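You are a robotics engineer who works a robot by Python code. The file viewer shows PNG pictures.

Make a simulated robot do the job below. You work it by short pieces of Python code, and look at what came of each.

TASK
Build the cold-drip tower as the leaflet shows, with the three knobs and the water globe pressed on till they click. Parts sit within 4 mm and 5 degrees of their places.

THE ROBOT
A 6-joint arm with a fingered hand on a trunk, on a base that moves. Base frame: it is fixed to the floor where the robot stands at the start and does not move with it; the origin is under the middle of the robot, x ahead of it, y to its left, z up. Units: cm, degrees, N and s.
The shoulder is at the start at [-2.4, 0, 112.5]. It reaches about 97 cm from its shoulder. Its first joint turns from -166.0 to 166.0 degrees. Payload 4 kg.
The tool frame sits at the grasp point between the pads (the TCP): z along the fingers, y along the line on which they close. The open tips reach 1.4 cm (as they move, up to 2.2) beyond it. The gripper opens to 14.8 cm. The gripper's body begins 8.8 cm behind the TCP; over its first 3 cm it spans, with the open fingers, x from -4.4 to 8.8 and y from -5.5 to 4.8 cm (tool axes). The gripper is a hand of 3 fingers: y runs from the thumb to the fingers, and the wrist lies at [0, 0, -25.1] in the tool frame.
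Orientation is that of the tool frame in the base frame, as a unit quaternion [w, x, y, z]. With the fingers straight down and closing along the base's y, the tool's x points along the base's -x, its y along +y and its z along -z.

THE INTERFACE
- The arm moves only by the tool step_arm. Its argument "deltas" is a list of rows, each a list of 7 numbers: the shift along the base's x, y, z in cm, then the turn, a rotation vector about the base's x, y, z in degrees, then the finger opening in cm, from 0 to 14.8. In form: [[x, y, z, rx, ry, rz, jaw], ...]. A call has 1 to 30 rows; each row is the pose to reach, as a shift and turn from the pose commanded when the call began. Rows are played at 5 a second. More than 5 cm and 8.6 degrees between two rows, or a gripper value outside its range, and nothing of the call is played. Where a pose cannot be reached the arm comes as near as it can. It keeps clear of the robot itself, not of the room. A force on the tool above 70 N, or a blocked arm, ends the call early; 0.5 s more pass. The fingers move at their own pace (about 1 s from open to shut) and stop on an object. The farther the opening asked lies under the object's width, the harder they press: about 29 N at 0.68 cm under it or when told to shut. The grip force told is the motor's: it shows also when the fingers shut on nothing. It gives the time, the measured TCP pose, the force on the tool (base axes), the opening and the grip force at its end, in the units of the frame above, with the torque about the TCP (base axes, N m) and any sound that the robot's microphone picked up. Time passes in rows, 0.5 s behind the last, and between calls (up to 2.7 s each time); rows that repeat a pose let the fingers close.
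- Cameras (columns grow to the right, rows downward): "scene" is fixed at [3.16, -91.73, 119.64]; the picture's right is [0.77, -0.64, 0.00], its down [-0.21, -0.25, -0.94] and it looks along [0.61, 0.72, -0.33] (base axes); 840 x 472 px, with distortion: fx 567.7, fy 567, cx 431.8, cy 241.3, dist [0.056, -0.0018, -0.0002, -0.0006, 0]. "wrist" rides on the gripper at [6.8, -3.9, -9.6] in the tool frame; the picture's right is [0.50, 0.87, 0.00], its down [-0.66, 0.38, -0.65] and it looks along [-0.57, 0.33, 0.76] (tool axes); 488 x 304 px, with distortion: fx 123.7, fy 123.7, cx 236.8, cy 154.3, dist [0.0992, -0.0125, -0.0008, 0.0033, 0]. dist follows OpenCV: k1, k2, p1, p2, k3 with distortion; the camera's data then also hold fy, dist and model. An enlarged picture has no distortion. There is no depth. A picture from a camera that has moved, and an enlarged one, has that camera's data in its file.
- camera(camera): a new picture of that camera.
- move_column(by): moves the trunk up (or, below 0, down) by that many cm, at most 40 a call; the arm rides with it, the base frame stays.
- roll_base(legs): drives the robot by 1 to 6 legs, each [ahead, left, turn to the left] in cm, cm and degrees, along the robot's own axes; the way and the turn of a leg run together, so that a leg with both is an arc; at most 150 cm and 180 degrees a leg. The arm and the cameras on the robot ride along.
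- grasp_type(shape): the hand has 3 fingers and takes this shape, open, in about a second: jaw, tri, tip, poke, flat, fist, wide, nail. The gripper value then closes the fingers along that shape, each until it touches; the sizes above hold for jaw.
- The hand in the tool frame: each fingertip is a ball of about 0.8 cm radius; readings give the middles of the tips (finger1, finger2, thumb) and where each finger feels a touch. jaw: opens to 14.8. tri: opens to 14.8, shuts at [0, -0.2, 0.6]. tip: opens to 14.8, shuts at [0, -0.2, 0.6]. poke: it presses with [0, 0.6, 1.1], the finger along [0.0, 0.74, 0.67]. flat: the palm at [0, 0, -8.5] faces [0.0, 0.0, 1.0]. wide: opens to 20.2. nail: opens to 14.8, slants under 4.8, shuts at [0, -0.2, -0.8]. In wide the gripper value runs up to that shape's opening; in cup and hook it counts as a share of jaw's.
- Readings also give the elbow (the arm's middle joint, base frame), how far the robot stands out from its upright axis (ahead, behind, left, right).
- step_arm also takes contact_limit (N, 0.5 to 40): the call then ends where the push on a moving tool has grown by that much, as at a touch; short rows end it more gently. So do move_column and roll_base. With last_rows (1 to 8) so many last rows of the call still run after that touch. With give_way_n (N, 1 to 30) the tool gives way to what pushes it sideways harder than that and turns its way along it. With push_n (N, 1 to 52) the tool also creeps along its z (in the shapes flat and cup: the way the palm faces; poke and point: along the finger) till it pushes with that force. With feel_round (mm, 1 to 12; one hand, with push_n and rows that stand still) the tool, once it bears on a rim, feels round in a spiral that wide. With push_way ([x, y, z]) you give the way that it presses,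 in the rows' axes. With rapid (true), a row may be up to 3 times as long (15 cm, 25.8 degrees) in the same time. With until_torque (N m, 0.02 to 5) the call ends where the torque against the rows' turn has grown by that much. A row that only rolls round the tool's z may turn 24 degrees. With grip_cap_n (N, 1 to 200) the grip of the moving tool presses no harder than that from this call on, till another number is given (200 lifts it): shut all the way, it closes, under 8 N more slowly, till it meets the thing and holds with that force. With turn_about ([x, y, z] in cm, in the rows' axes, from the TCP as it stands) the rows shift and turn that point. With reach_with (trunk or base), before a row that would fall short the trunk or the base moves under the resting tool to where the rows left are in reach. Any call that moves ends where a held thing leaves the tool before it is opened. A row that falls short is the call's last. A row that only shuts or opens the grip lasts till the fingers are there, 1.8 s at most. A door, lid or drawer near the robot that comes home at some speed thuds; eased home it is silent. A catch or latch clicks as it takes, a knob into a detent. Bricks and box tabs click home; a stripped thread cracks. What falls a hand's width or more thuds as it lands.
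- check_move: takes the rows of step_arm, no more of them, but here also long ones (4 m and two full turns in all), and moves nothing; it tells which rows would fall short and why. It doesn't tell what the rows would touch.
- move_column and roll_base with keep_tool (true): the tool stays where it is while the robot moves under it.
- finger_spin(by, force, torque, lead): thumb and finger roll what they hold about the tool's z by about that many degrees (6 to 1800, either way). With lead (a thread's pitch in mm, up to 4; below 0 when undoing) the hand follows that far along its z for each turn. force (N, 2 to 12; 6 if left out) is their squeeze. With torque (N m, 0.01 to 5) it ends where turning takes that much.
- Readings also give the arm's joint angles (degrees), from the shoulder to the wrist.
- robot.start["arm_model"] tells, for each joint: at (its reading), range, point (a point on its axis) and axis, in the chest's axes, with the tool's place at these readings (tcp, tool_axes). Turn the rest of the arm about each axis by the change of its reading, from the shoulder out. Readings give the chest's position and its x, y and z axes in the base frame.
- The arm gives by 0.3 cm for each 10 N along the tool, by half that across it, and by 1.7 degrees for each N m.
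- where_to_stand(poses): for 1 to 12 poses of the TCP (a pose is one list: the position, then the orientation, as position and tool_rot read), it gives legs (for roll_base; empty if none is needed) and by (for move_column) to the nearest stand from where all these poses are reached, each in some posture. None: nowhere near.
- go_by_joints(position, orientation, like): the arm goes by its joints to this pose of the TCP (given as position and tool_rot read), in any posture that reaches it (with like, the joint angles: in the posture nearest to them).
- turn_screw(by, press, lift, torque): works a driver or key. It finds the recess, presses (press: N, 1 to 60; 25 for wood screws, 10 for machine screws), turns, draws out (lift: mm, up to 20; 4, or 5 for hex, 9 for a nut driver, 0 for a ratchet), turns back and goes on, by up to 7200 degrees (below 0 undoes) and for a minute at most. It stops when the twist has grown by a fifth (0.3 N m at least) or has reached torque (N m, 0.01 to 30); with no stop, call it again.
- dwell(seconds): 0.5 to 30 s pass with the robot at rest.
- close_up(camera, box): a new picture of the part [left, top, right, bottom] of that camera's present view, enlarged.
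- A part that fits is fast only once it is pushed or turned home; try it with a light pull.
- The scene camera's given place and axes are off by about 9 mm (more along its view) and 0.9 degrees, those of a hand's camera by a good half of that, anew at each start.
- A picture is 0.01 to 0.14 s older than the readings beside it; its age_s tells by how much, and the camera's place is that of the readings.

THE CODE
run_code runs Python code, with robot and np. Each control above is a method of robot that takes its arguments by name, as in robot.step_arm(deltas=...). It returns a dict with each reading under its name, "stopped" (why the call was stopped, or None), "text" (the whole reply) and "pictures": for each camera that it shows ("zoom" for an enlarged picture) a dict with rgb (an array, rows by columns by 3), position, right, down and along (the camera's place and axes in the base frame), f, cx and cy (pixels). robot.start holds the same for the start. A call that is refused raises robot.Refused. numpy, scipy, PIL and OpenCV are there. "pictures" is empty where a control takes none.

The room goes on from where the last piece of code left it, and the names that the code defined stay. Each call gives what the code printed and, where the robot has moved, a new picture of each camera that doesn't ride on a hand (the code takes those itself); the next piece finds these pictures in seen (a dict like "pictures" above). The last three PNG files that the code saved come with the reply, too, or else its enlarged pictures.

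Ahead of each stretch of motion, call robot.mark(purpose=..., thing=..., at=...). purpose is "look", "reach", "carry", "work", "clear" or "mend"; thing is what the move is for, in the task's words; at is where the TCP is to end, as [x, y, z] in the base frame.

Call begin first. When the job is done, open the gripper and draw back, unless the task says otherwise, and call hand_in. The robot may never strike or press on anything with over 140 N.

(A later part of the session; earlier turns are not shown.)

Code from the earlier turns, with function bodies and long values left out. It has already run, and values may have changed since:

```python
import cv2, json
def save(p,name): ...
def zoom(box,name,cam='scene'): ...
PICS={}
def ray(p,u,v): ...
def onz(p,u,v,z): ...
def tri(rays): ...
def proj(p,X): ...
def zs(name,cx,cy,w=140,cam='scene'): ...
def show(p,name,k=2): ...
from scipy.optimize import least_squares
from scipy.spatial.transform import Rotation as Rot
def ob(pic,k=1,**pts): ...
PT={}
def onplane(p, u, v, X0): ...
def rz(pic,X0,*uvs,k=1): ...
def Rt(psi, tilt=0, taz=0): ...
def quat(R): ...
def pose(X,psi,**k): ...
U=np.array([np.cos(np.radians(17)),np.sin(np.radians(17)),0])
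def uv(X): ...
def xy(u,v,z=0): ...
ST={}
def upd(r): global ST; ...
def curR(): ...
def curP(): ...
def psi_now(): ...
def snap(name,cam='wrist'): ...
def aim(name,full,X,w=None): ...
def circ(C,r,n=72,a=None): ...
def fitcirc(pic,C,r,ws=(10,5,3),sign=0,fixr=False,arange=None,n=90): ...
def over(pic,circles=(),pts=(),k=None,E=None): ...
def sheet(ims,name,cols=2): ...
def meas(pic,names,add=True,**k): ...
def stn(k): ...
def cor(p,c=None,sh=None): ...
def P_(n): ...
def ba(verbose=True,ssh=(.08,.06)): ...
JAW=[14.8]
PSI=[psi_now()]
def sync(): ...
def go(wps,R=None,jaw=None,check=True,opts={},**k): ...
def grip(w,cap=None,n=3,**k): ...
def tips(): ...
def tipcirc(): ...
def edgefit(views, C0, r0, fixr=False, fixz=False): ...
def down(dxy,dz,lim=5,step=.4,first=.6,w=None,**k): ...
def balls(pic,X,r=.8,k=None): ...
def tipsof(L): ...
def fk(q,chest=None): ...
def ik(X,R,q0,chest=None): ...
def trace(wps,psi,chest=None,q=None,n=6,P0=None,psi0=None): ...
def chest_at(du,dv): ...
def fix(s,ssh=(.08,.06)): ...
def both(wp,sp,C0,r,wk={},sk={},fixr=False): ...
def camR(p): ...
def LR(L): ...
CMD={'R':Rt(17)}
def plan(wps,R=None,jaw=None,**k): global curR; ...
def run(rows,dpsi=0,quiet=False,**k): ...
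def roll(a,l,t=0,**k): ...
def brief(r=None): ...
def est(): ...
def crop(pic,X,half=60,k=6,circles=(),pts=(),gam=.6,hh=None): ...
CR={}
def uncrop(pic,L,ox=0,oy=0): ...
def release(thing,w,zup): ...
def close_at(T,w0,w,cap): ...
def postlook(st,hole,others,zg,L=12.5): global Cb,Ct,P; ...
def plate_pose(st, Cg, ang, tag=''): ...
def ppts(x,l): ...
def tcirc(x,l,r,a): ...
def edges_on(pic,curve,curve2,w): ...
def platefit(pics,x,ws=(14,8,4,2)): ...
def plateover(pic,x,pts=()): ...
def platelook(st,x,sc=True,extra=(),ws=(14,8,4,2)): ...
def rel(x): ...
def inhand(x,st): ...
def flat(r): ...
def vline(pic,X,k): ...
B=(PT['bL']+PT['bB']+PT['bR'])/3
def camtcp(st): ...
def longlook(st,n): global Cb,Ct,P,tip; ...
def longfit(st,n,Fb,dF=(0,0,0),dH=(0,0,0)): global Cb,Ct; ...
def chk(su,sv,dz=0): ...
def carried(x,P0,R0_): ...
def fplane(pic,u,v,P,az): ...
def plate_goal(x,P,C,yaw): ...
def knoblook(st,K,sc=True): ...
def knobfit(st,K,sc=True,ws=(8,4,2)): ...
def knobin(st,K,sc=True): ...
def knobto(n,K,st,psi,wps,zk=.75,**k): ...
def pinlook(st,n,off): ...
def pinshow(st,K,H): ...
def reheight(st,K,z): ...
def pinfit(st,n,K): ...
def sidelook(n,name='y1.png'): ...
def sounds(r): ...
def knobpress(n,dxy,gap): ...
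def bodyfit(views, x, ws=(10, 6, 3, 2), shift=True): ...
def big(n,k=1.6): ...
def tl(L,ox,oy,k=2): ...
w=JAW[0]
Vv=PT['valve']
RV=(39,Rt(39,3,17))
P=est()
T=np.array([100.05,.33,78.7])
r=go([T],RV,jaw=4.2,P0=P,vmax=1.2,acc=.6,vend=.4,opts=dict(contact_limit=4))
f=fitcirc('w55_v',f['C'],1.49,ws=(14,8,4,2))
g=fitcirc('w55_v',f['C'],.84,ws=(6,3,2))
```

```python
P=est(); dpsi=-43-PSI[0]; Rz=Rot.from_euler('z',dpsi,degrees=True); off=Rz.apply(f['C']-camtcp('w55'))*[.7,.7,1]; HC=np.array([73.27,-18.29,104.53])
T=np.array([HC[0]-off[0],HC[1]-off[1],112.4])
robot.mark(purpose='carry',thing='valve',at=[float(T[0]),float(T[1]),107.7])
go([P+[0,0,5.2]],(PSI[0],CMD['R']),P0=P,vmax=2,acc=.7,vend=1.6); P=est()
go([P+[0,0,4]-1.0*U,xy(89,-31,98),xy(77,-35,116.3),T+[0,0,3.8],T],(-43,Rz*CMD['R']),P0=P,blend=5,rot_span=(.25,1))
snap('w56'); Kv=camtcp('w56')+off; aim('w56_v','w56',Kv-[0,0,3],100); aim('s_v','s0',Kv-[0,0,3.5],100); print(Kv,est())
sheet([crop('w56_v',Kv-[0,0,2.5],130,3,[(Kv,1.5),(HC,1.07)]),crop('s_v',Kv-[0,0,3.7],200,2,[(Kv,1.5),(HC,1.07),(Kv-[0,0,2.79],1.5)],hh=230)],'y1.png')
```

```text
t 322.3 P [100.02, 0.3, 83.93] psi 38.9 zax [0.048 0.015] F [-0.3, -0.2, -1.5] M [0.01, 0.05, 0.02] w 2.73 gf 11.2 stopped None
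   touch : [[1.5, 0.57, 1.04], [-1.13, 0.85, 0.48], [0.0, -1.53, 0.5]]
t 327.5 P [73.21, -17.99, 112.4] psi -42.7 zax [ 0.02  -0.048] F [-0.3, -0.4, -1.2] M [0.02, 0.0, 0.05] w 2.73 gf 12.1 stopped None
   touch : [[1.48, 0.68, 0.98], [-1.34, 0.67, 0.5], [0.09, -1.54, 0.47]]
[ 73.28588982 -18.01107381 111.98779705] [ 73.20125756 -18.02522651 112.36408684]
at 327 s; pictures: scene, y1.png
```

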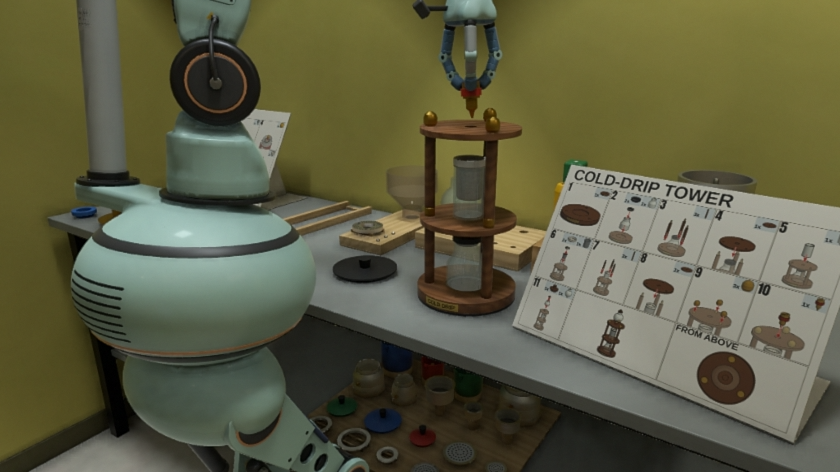

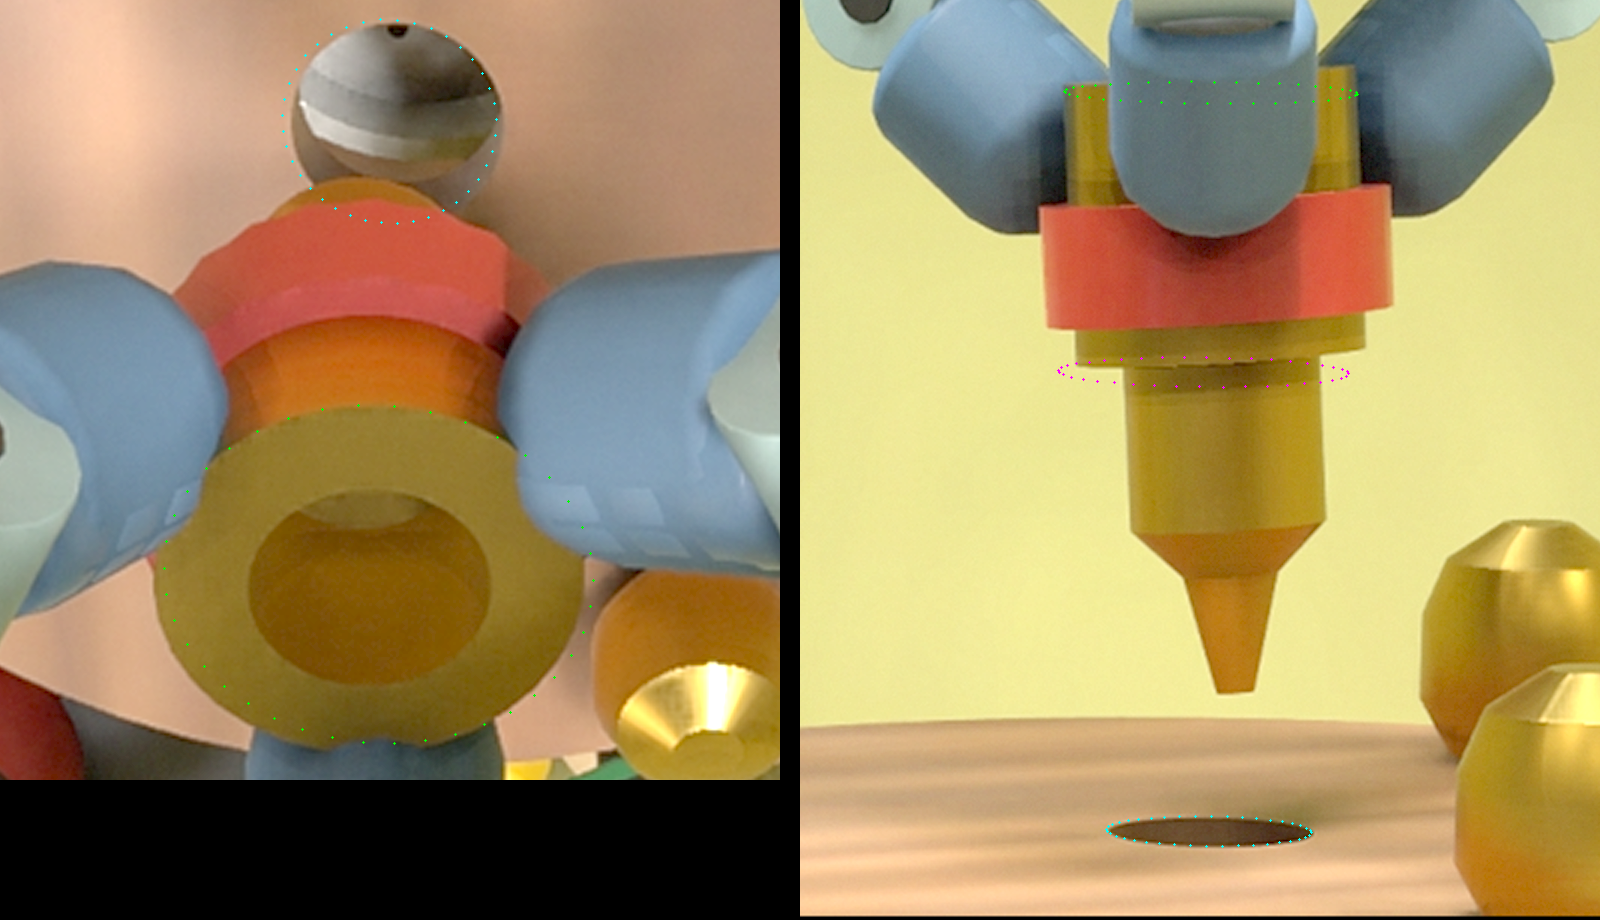

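```python
M=CR['s_v']; Mw=CR['w56_v']
sp=lambda u,v:((u-800-M[0,2])/2,(v-M[1,2])/2); wp=lambda u,v:((u-Mw[0,2])/3,(v-Mw[1,2])/3)
caz=psi_now()+210
top=fitcirc('w56_v',Kv+[0,0,.1],.84,ws=(8,4,2),fixr=True)['C']
hole=fitcirc('w56_v',HC,1.07,ws=(6,3,2),fixr=True,arange=(caz-110,caz+110))['C']
Eh=[wp(*q) for q in [(270,218),(300,194),(330,182),(360,178),(390,183),(420,196),(437,208)]]
print('top',top,'hole',hole)
# scene: axis points
axs=[(0,sp(1208.5,77)),(-2.8,sp(1220.5,357)),(-4.55,sp(1228.5,526)),(-6.2,sp(1235,692))]
Et=fitcirc('w56_v',top,.84,ws=(3,2),fixr=True)['E']
def res(y):
    X=np.array([*y[:3],0,y[3],y[4]]); r=[]
    for dz,q in axs: r+=list(proj(P_('s_v'),ppts(X,np.array([0,0,dz]))+y[5:8])[0]-q)
    for dz,rad,E in [(0,.84,Et[::6]),(-4.55,1.0,Eh)]:
        q=proj(P_('w56_v'),tcirc(X,np.array([0,0,dz]),rad,np.linspace(0,2*np.pi,720))); t=np.roll(q,-1,0)-np.roll(q,1,0); t/=np.linalg.norm(t,axis=1)[:,None]+1e-9
        for e_ in np.array(E): i=np.argmin(((q-e_)**2).sum(1)); d=e_-q[i]; r.append(d[0]*t[i,1]-d[1]*t[i,0])
    r+=list((hole+y[5:8]-HC)*20)
    return np.array(r)
so=least_squares(res,[*top,-3,-2,0,0,0],diff_step=1e-5,x_scale=[.1,.1,.1,1,1,.1,.1,.1]); y=so.x; print(y.round(2),np.abs(so.fun).max().round(2))
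XV=np.array([*y[:3],0,y[3],y[4]]); print('shank end',ppts(XV,np.array([0,0,-4.55])),'tcp',camtcp('w56'))
```

```text
top [ 73.24628956 -18.06322998 112.08779705] hole [ 73.32091494 -18.22282459 104.53      ]
[ 73.2  -18.05 112.14  -4.68  -1.49  -0.05  -0.05   0.03] 1.89
shank end [ 73.32050727 -18.41657361 107.60178903] tcp [ 73.18510748 -17.91339772 112.28767615]
at 327 s; pictures: none, as the robot has not moved
```

```python
w=JAW[0]; P=est(); rv=np.array([4.55,1.45,0]); s=np.array([.12,-.18])
rows=[[*(s*f_),-z,*(rv*f_),w] for f_,z in ((.4,.3),(.8,.75),(1,1.25),(1,1.75),(1,2.2),(1,2.6),(1,3.0),(1,3.4),(1,3.8),(1,4.2),(1,4.55),(1,4.85),(1,5.1))]
rows=[[float(a) for a in r_] for r_ in rows]
r=run(rows,contact_limit=4); P1=est(); print('went',(P1-P).round(2),sounds(r))
aim('s_v','s0',HC+[0,0,1],100); sheet([crop('s_v',HC+[0,0,1],250,2,[(HC,1.5),(HC+[0,0,2.8],1.5)],hh=230)],'y1.png')
```

```text
t 330.5 P [73.32, -18.26, 107.54] psi -42.7 zax [-0.002  0.027] F [-0.5, 0.6, 1.8] M [0.02, 0.03, 0.0] w 2.73 gf 11.9 stopped None
   touch : [[1.5, 0.48, 1.08], [-1.27, 0.72, 0.59], [0.01, -1.56, 0.46]]
went [ 0.14 -0.24 -4.82] []
at 330 s; pictures: scene, y1.png
```

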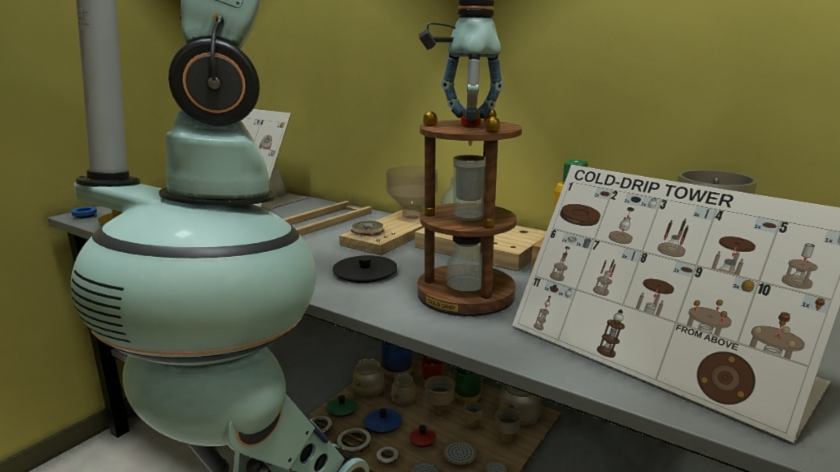

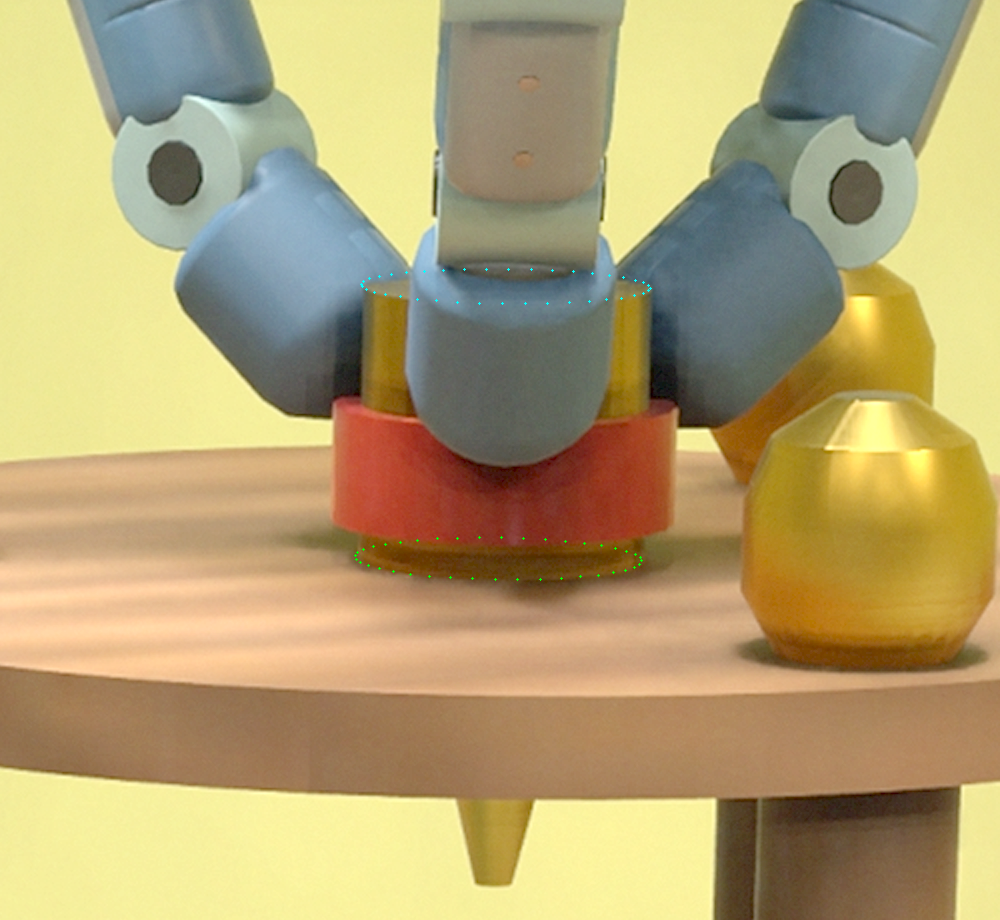

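```python
P=est(); robot.mark(purpose='clear',thing='valve',at=[float(P[0]),float(P[1]),112.0])
r=run([[0,0,.1,0,0,0,4.5],[0,0,.15,0,0,0,4.5]]+[[0,0,z,0,0,0,4.5] for z in (.8,2.2,3.6,4.5)]); print(ST['fingertips'],ST.get('touch'))
snap('w57'); aim('w57_v','w57',HC+[0,0,2.8],82); f=fitcirc('w57_v',HC+[0,0,2.8],.84,ws=(10,5,2)); print('socket',f['C'],f['r'],f['inl'],camtcp('w57'),est())
G=np.array([96.53,9.28,86.74]); T=np.array([G[0],G[1],90.0]); P=est()
robot.mark(purpose='reach',thing='water globe',at=[float(G[0]),float(G[1]),85.8])
go([xy(78,-30,112.5),xy(94,-20,102),T],-73,jaw=6.0,P0=P,blend=7,rot_span=(0,.7),jaw_span=(.1,.7))
print(ST['stands out'],ST['joint angles'],est())
snap('w58'); aim('w58_n','w58',G-[0,0,1],100); aim('w58_g','w58',G-[0,0,5],150); aim('s_g','s0',G-[0,0,3],140)
f=fitcirc('w58_n',G,2.2,ws=(8,4,2)); print(f['C'],f['r'],f['inl'],camtcp('w58'))
sheet([crop('w58_n',G-[0,0,1],150,3,[(f['C'],f['r'])]),crop('w58_g',G-[0,0,5],150,3,[(f['C'],f['r']),(G*[1,1,0]+[0,0,75.77],.85)]),PICS['s_g']['rgb']],'y1.png')
```

```text
t 332.7 P [73.3, -18.27, 111.82] psi -42.7 zax [-0.002  0.027] F [0.0, 0.0, 0.1] M [0.02, 0.0, -0.03] w 4.56 gf 0.0 stopped None
[[2.59, 1.57, 0.58], [-2.61, 1.51, 0.56], [0.0, -3.11, 0.51]] None
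socket [ 73.27105508 -18.31619315 107.33      ] 0.841535245617018 0.8888888888888888 [ 73.28088464 -18.20245913 111.8131205 ] [ 73.29250261 -18.28567347 111.82669577]
t 336.4 P [96.4, 9.32, 90.05] psi -72.8 zax [-0.001 -0.002] F [-1.6, 0.8, 0.2] M [0.0, 0.02, 0.0] w 5.82 gf 0.0 stopped None
[64.9, 27.8, 34.2, 26.0] [5.3, 45.8, 0.0, 71.8, 0.7, 54.9, -5.6] [96.50168448  9.33682183 90.039814  ]
[96.47924584  9.11773948 86.74      ] 2.228827460013717 0.9333333333333333 [96.55675246  9.46945409 90.09150378]
at 336 s; pictures: scene, y1.png
```

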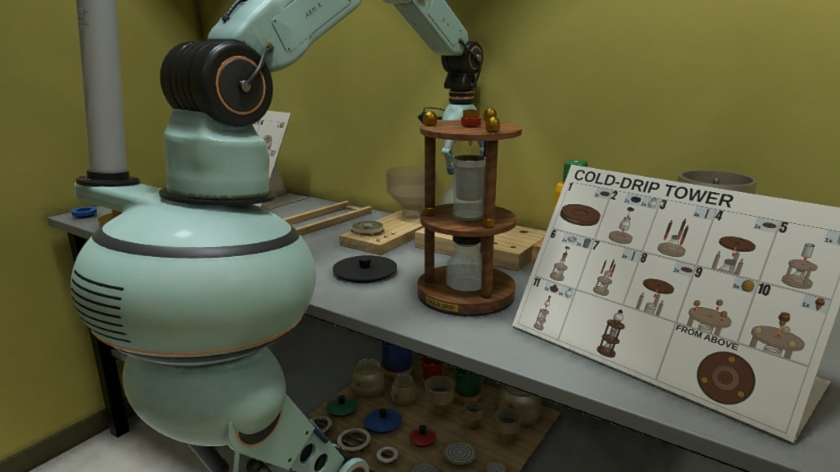

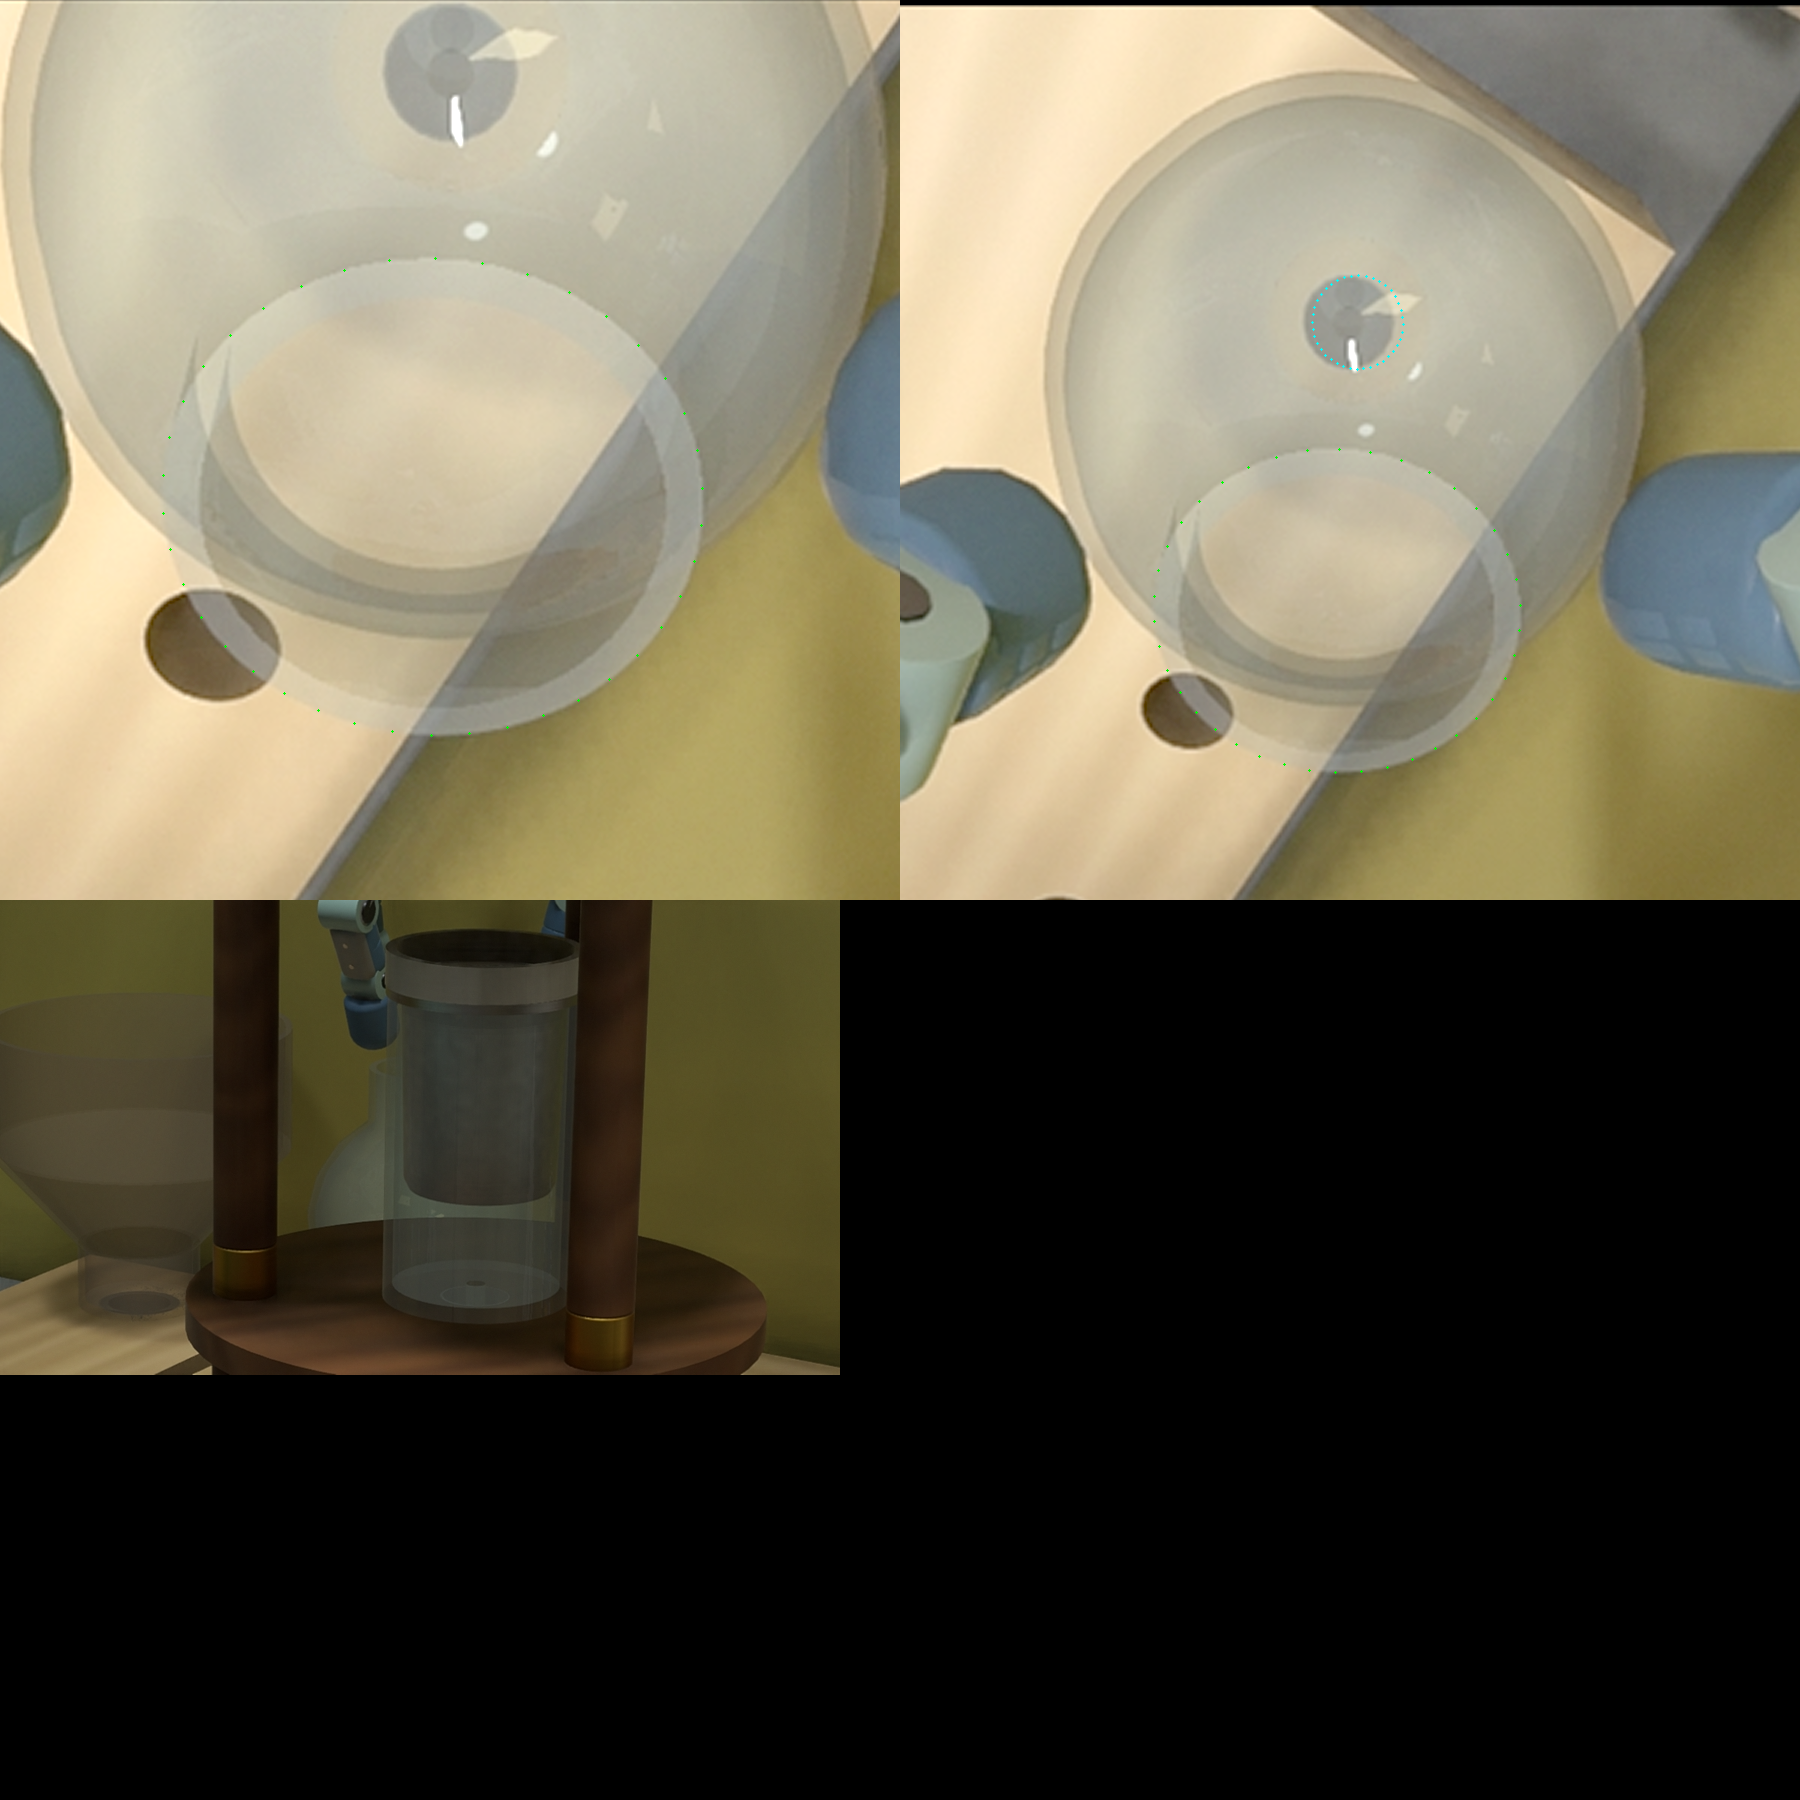

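```python
P=est(); T=np.array([96.42,9.16,85.8])
r=go([T],-73,jaw=5.6,P0=P,vmax=1.4,acc=.6,vend=.4,opts=dict(contact_limit=4))
if not r['stopped']: close_at(T,5.2,3.2,17)
snap('w59'); aim('w59_n','w59',G-[0,0,2],130); aim('w59_g','w59',G-[0,0,11],82)
f=fitcirc('w59_n',np.array([96.42,9.17,86.8]),2.2,ws=(12,6,3,2)); g=fitcirc('w59_g',np.array([96.42,9.17,75.77]),.85,ws=(12,6,3)); print(f['C'],f['r'],f['inl'],g['C'],g['r'],camtcp('w59'))
sheet([crop('w59_n',G-[0,0,2],150,3,[(f['C'],f['r'])]),crop('w59_g',G-[0,0,11],150,3,[(g['C'],g['r'])])],'y1.png')
```

```text
t 338.6 P [96.39, 9.06, 85.8] psi -72.8 zax [-0.001 -0.002] F [0.9, 0.1, -0.2] M [0.0, 0.01, -0.01] w 5.67 gf 0.0 stopped None
trim [-0.04  0.05  0.04]
t 340.4 P [96.46, 9.25, 85.79] psi -72.9 zax [ 0.002 -0.001] F [-0.4, 0.5, 0.5] M [0.04, -0.04, -0.04] w 4.14 gf 17.3 stopped None
   mean force : [0.22, 0.27, 0.18]
   touch : [[2.04, 1.22, 0.6], [-2.02, 1.13, 0.74], [0.1, -2.18, 0.53]]
[[2.44, 1.38, 0.51], [-2.39, 1.26, 0.5], [0.02, -2.72, 0.52]] (array([0.06, 0.02]), 2.74, array([0.51, 0.5 , 0.52])) [96.48  9.25 85.78]
[96.63219068  9.36634349 86.8       ] 2.198076081316664 0.9333333333333333 [96.47241916  9.31743847 75.77      ] 0.8470197542334209 [96.54798206  9.44678937 85.77530844]
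at 340 s; pictures: scene, y1.png
```

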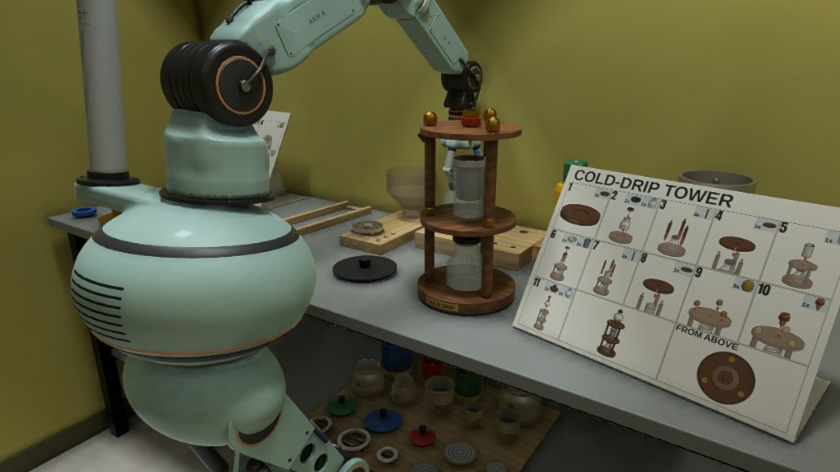

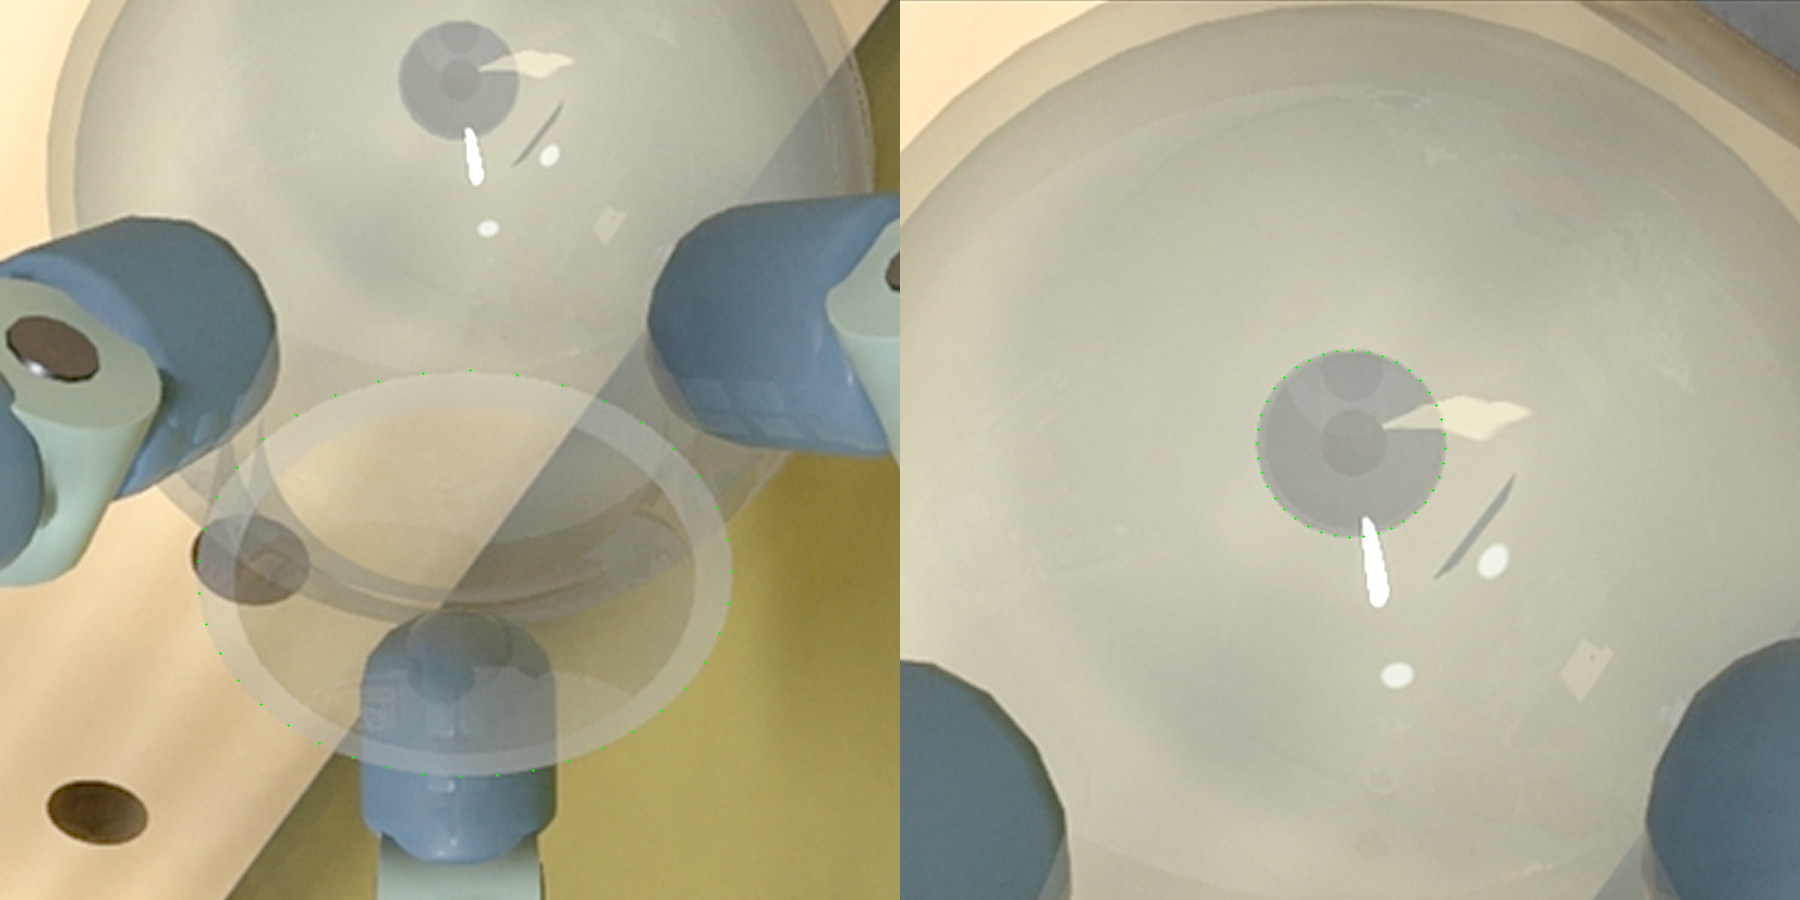

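```python
P=est(); SO=np.array([73.27,-18.31,107.33]); zg=P[2]-75.77
T=np.array([SO[0]+.05,SO[1]+.02,SO[2]+zg+3.0])
robot.mark(purpose='carry',thing='water globe',at=[float(T[0]),float(T[1]),float(SO[2]+zg)])
go([P+[0,0,9],xy(88,-23,108),xy(76,-32,T[2]+2),T+[0,0,2],T],-73,P0=P,blend=5,vmax=3.4,acc=.7)
snap('w60'); P=est(); Nk=P+[0,0,1.0]; print(P,camtcp('w60'))
aim('w60_n','w60',Nk-[0,0,.5],130); aim('w60_g','w60',SO+[0,0,1.5],82); aim('s_g','s0',SO+[0,0,2],70); aim('s_n','s0',SO+[0,0,8],170)
sheet([crop('w60_g',SO+[0,0,1.5],130,3,[(SO,.84),(SO,1.49),(P-[0,0,zg],.8)]),crop('s_g',SO+[0,0,2],200,2,[(SO,.84),(SO,1.49),(P-[0,0,zg],.8)]),crop('w60_n',Nk,130,3,[(Nk,2.2)]),crop('s_n',SO+[0,0,8],200,2,[(Nk,2.2)])],'y1.png')
```

```text
t 345.8 P [73.25, -18.27, 120.4] psi -72.8 zax [ 0.002 -0.001] F [-0.9, 0.0, -1.7] M [-0.03, 0.02, -0.01] w 4.14 gf 16.7 stopped None
   touch : [[2.02, 1.21, 0.53], [-1.89, 1.06, 0.58], [0.03, -2.15, 0.49]]
[ 73.26621125 -18.28024737 120.38878178] [ 73.25235627 -18.16721399 120.36530727]
at 346 s; pictures: scene, y1.png
```

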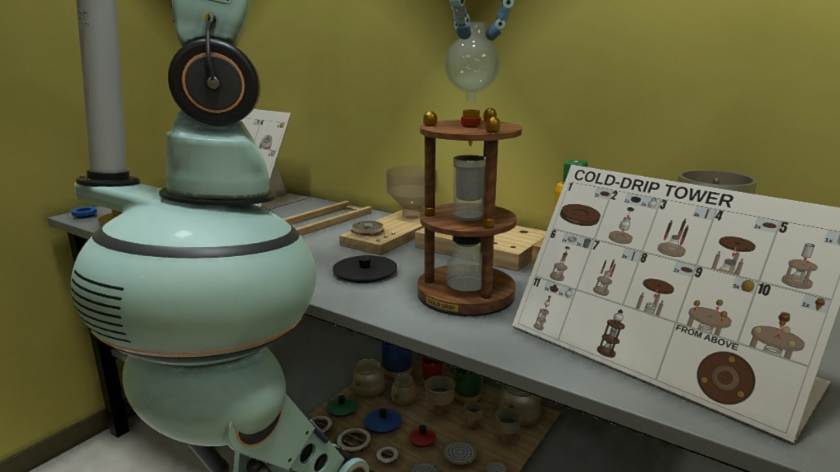

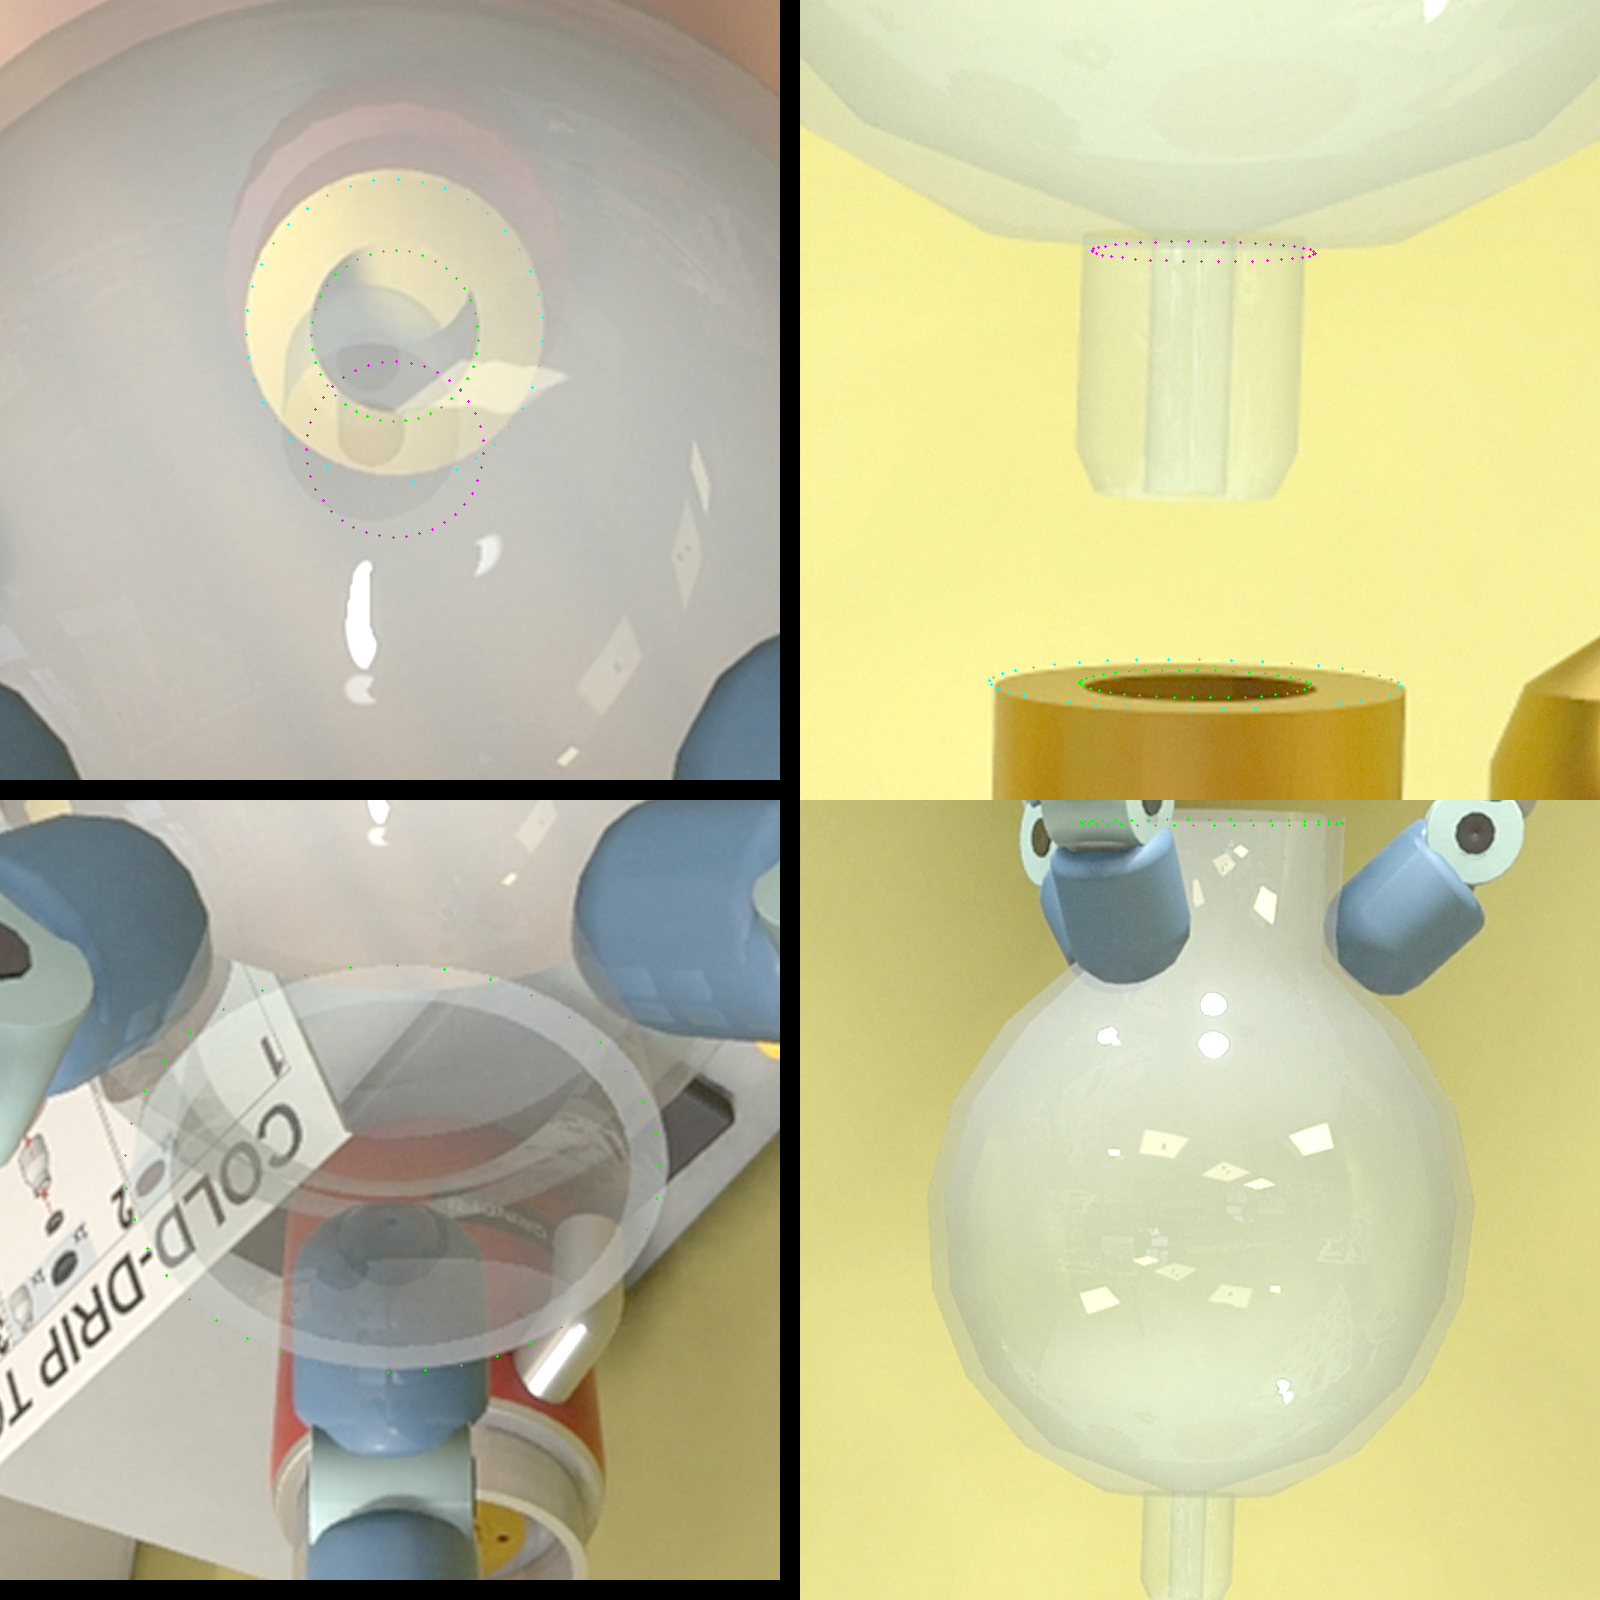

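```python
w=JAW[0]; r=run([[0,0,-.35,.2,-.7,0,w],[0,0,-.75,.44,-1.36,0,w],[0,0,-.95,.44,-1.36,0,w]])
snap('w61'); P=est(); print(P,camtcp('w61'))
aim('w61_g','w61',SO+[0,0,1],82); aim('s_g','s0',SO+[0,0,1],70)
so_=fitcirc('w61_g',SO,1.49,ws=(6,3,2),fixr=True)['C']; print(so_)
sheet([crop('w61_g',SO+[0,0,.7],80,5,[(so_,1.49),(so_+[0,0,.42],.3),(so_+[0,0,2.27],.3),(so_+[0,0,2.27],.8)]),crop('s_g',SO+[0,0,1],130,3,[(SO,.84),(SO+[0,0,.42],.65),(SO+[0,0,2.27],.8)])],'y1.png')
```

```text
t 346.8 P [73.19, -18.26, 119.39] psi -72.9 zax [0.019 0.006] F [0.4, 1.0, -0.6] M [0.01, -0.02, -0.03] w 4.14 gf 17.2 stopped None
   touch : [[1.91, 1.22, 0.56], [-1.88, 1.14, 0.62], [0.05, -2.12, 0.56]]
[ 73.20229478 -18.31251684 119.41304039] [ 73.19891994 -18.26568689 119.4517264 ]
[ 73.28115246 -18.34279912 107.33      ]
at 347 s; pictures: scene, y1.png
```

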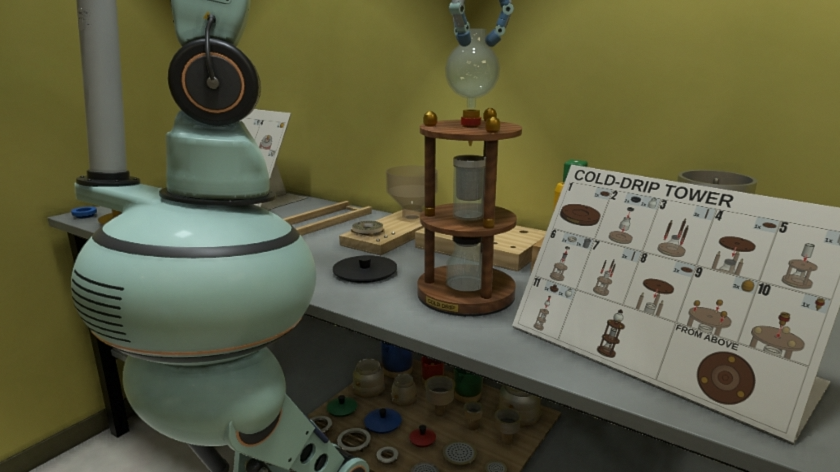

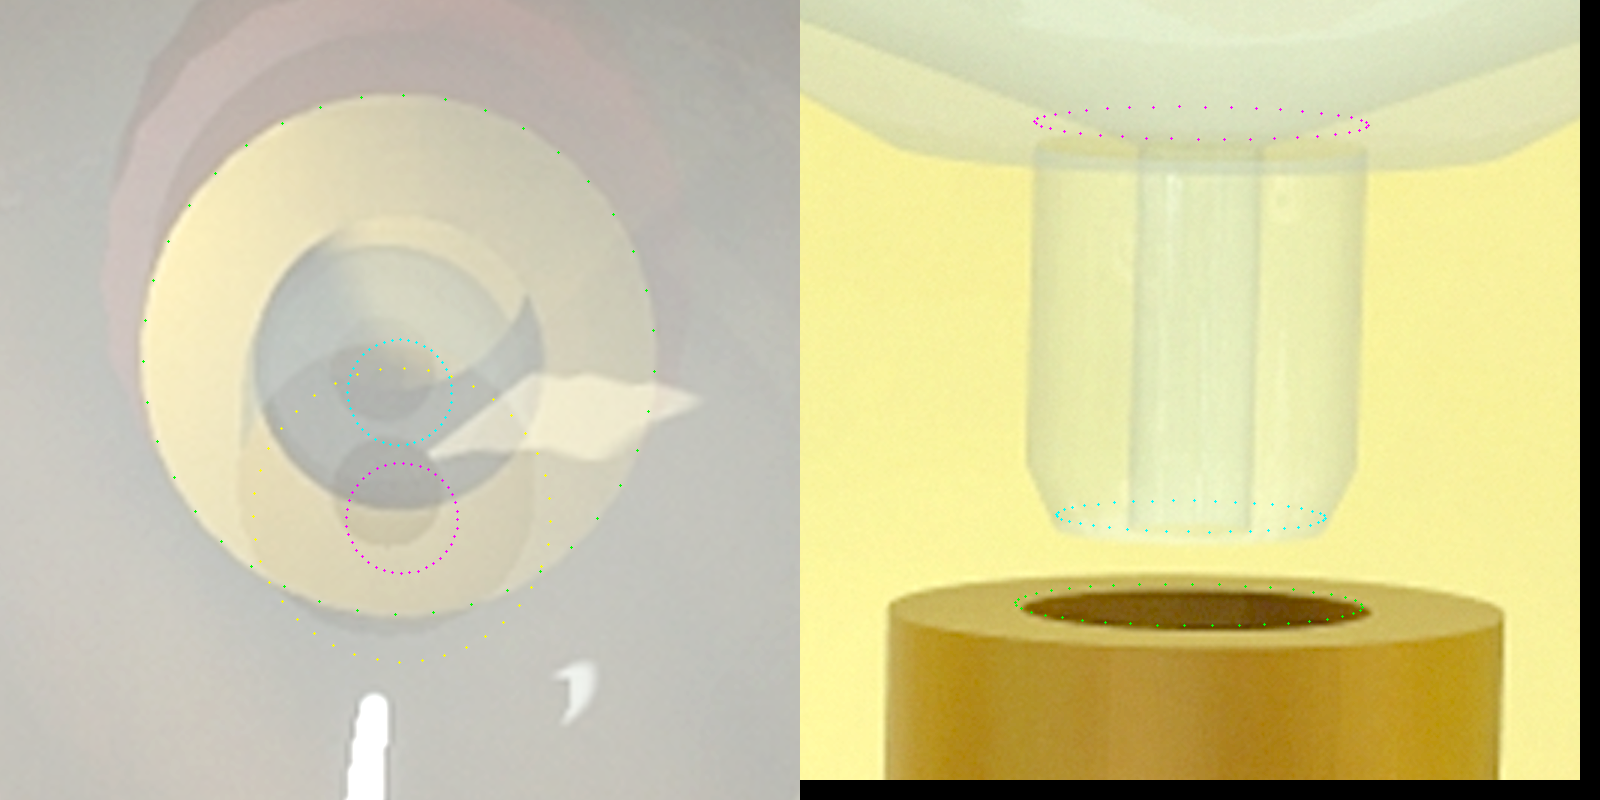

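```python
P=est(); r=down([.08,.04],2.3,lim=4,first=.3,step=.33); P1=est(); print('went',(P1-P).round(2),sounds(r))
if P[2]-P1[2]>1.7 and not sounds(r):
    robot.mark(purpose='work',thing='water globe',at=[float(P1[0]),float(P1[1]),float(P1[2]-.2)])
    r=down([0,0],.95,lim=18,first=.3,step=.17); print('pressed',(est()-P1).round(2),sounds(r))
aim('s_g','s0',SO+[0,0,0],70); aim('s_n','s0',SO+[0,0,5],200)
sheet([crop('s_g',SO,200,2,[(SO,1.49)]),crop('s_n',SO+[0,0,4],200,2)],'y1.png')
```

```text
t 349.2 P [73.38, -18.39, 117.41] psi -72.9 zax [0.019 0.006] F [-0.2, 0.0, -3.5] M [0.0, 0.0, -0.03] w 4.15 gf 16.7 stopped stopped in row 9: the force on the tool changed by as much as was asked; the commanded pose now lies on the row's line, as far along as the tool got
   touch : [[1.87, 1.34, 0.57], [-1.89, 1.11, 0.58], [0.07, -2.17, 0.45]]
   heard : snap
went [ 0.17  0.02 -2.05] ['heard: snap']
at 349 s; pictures: scene, y1.png
```

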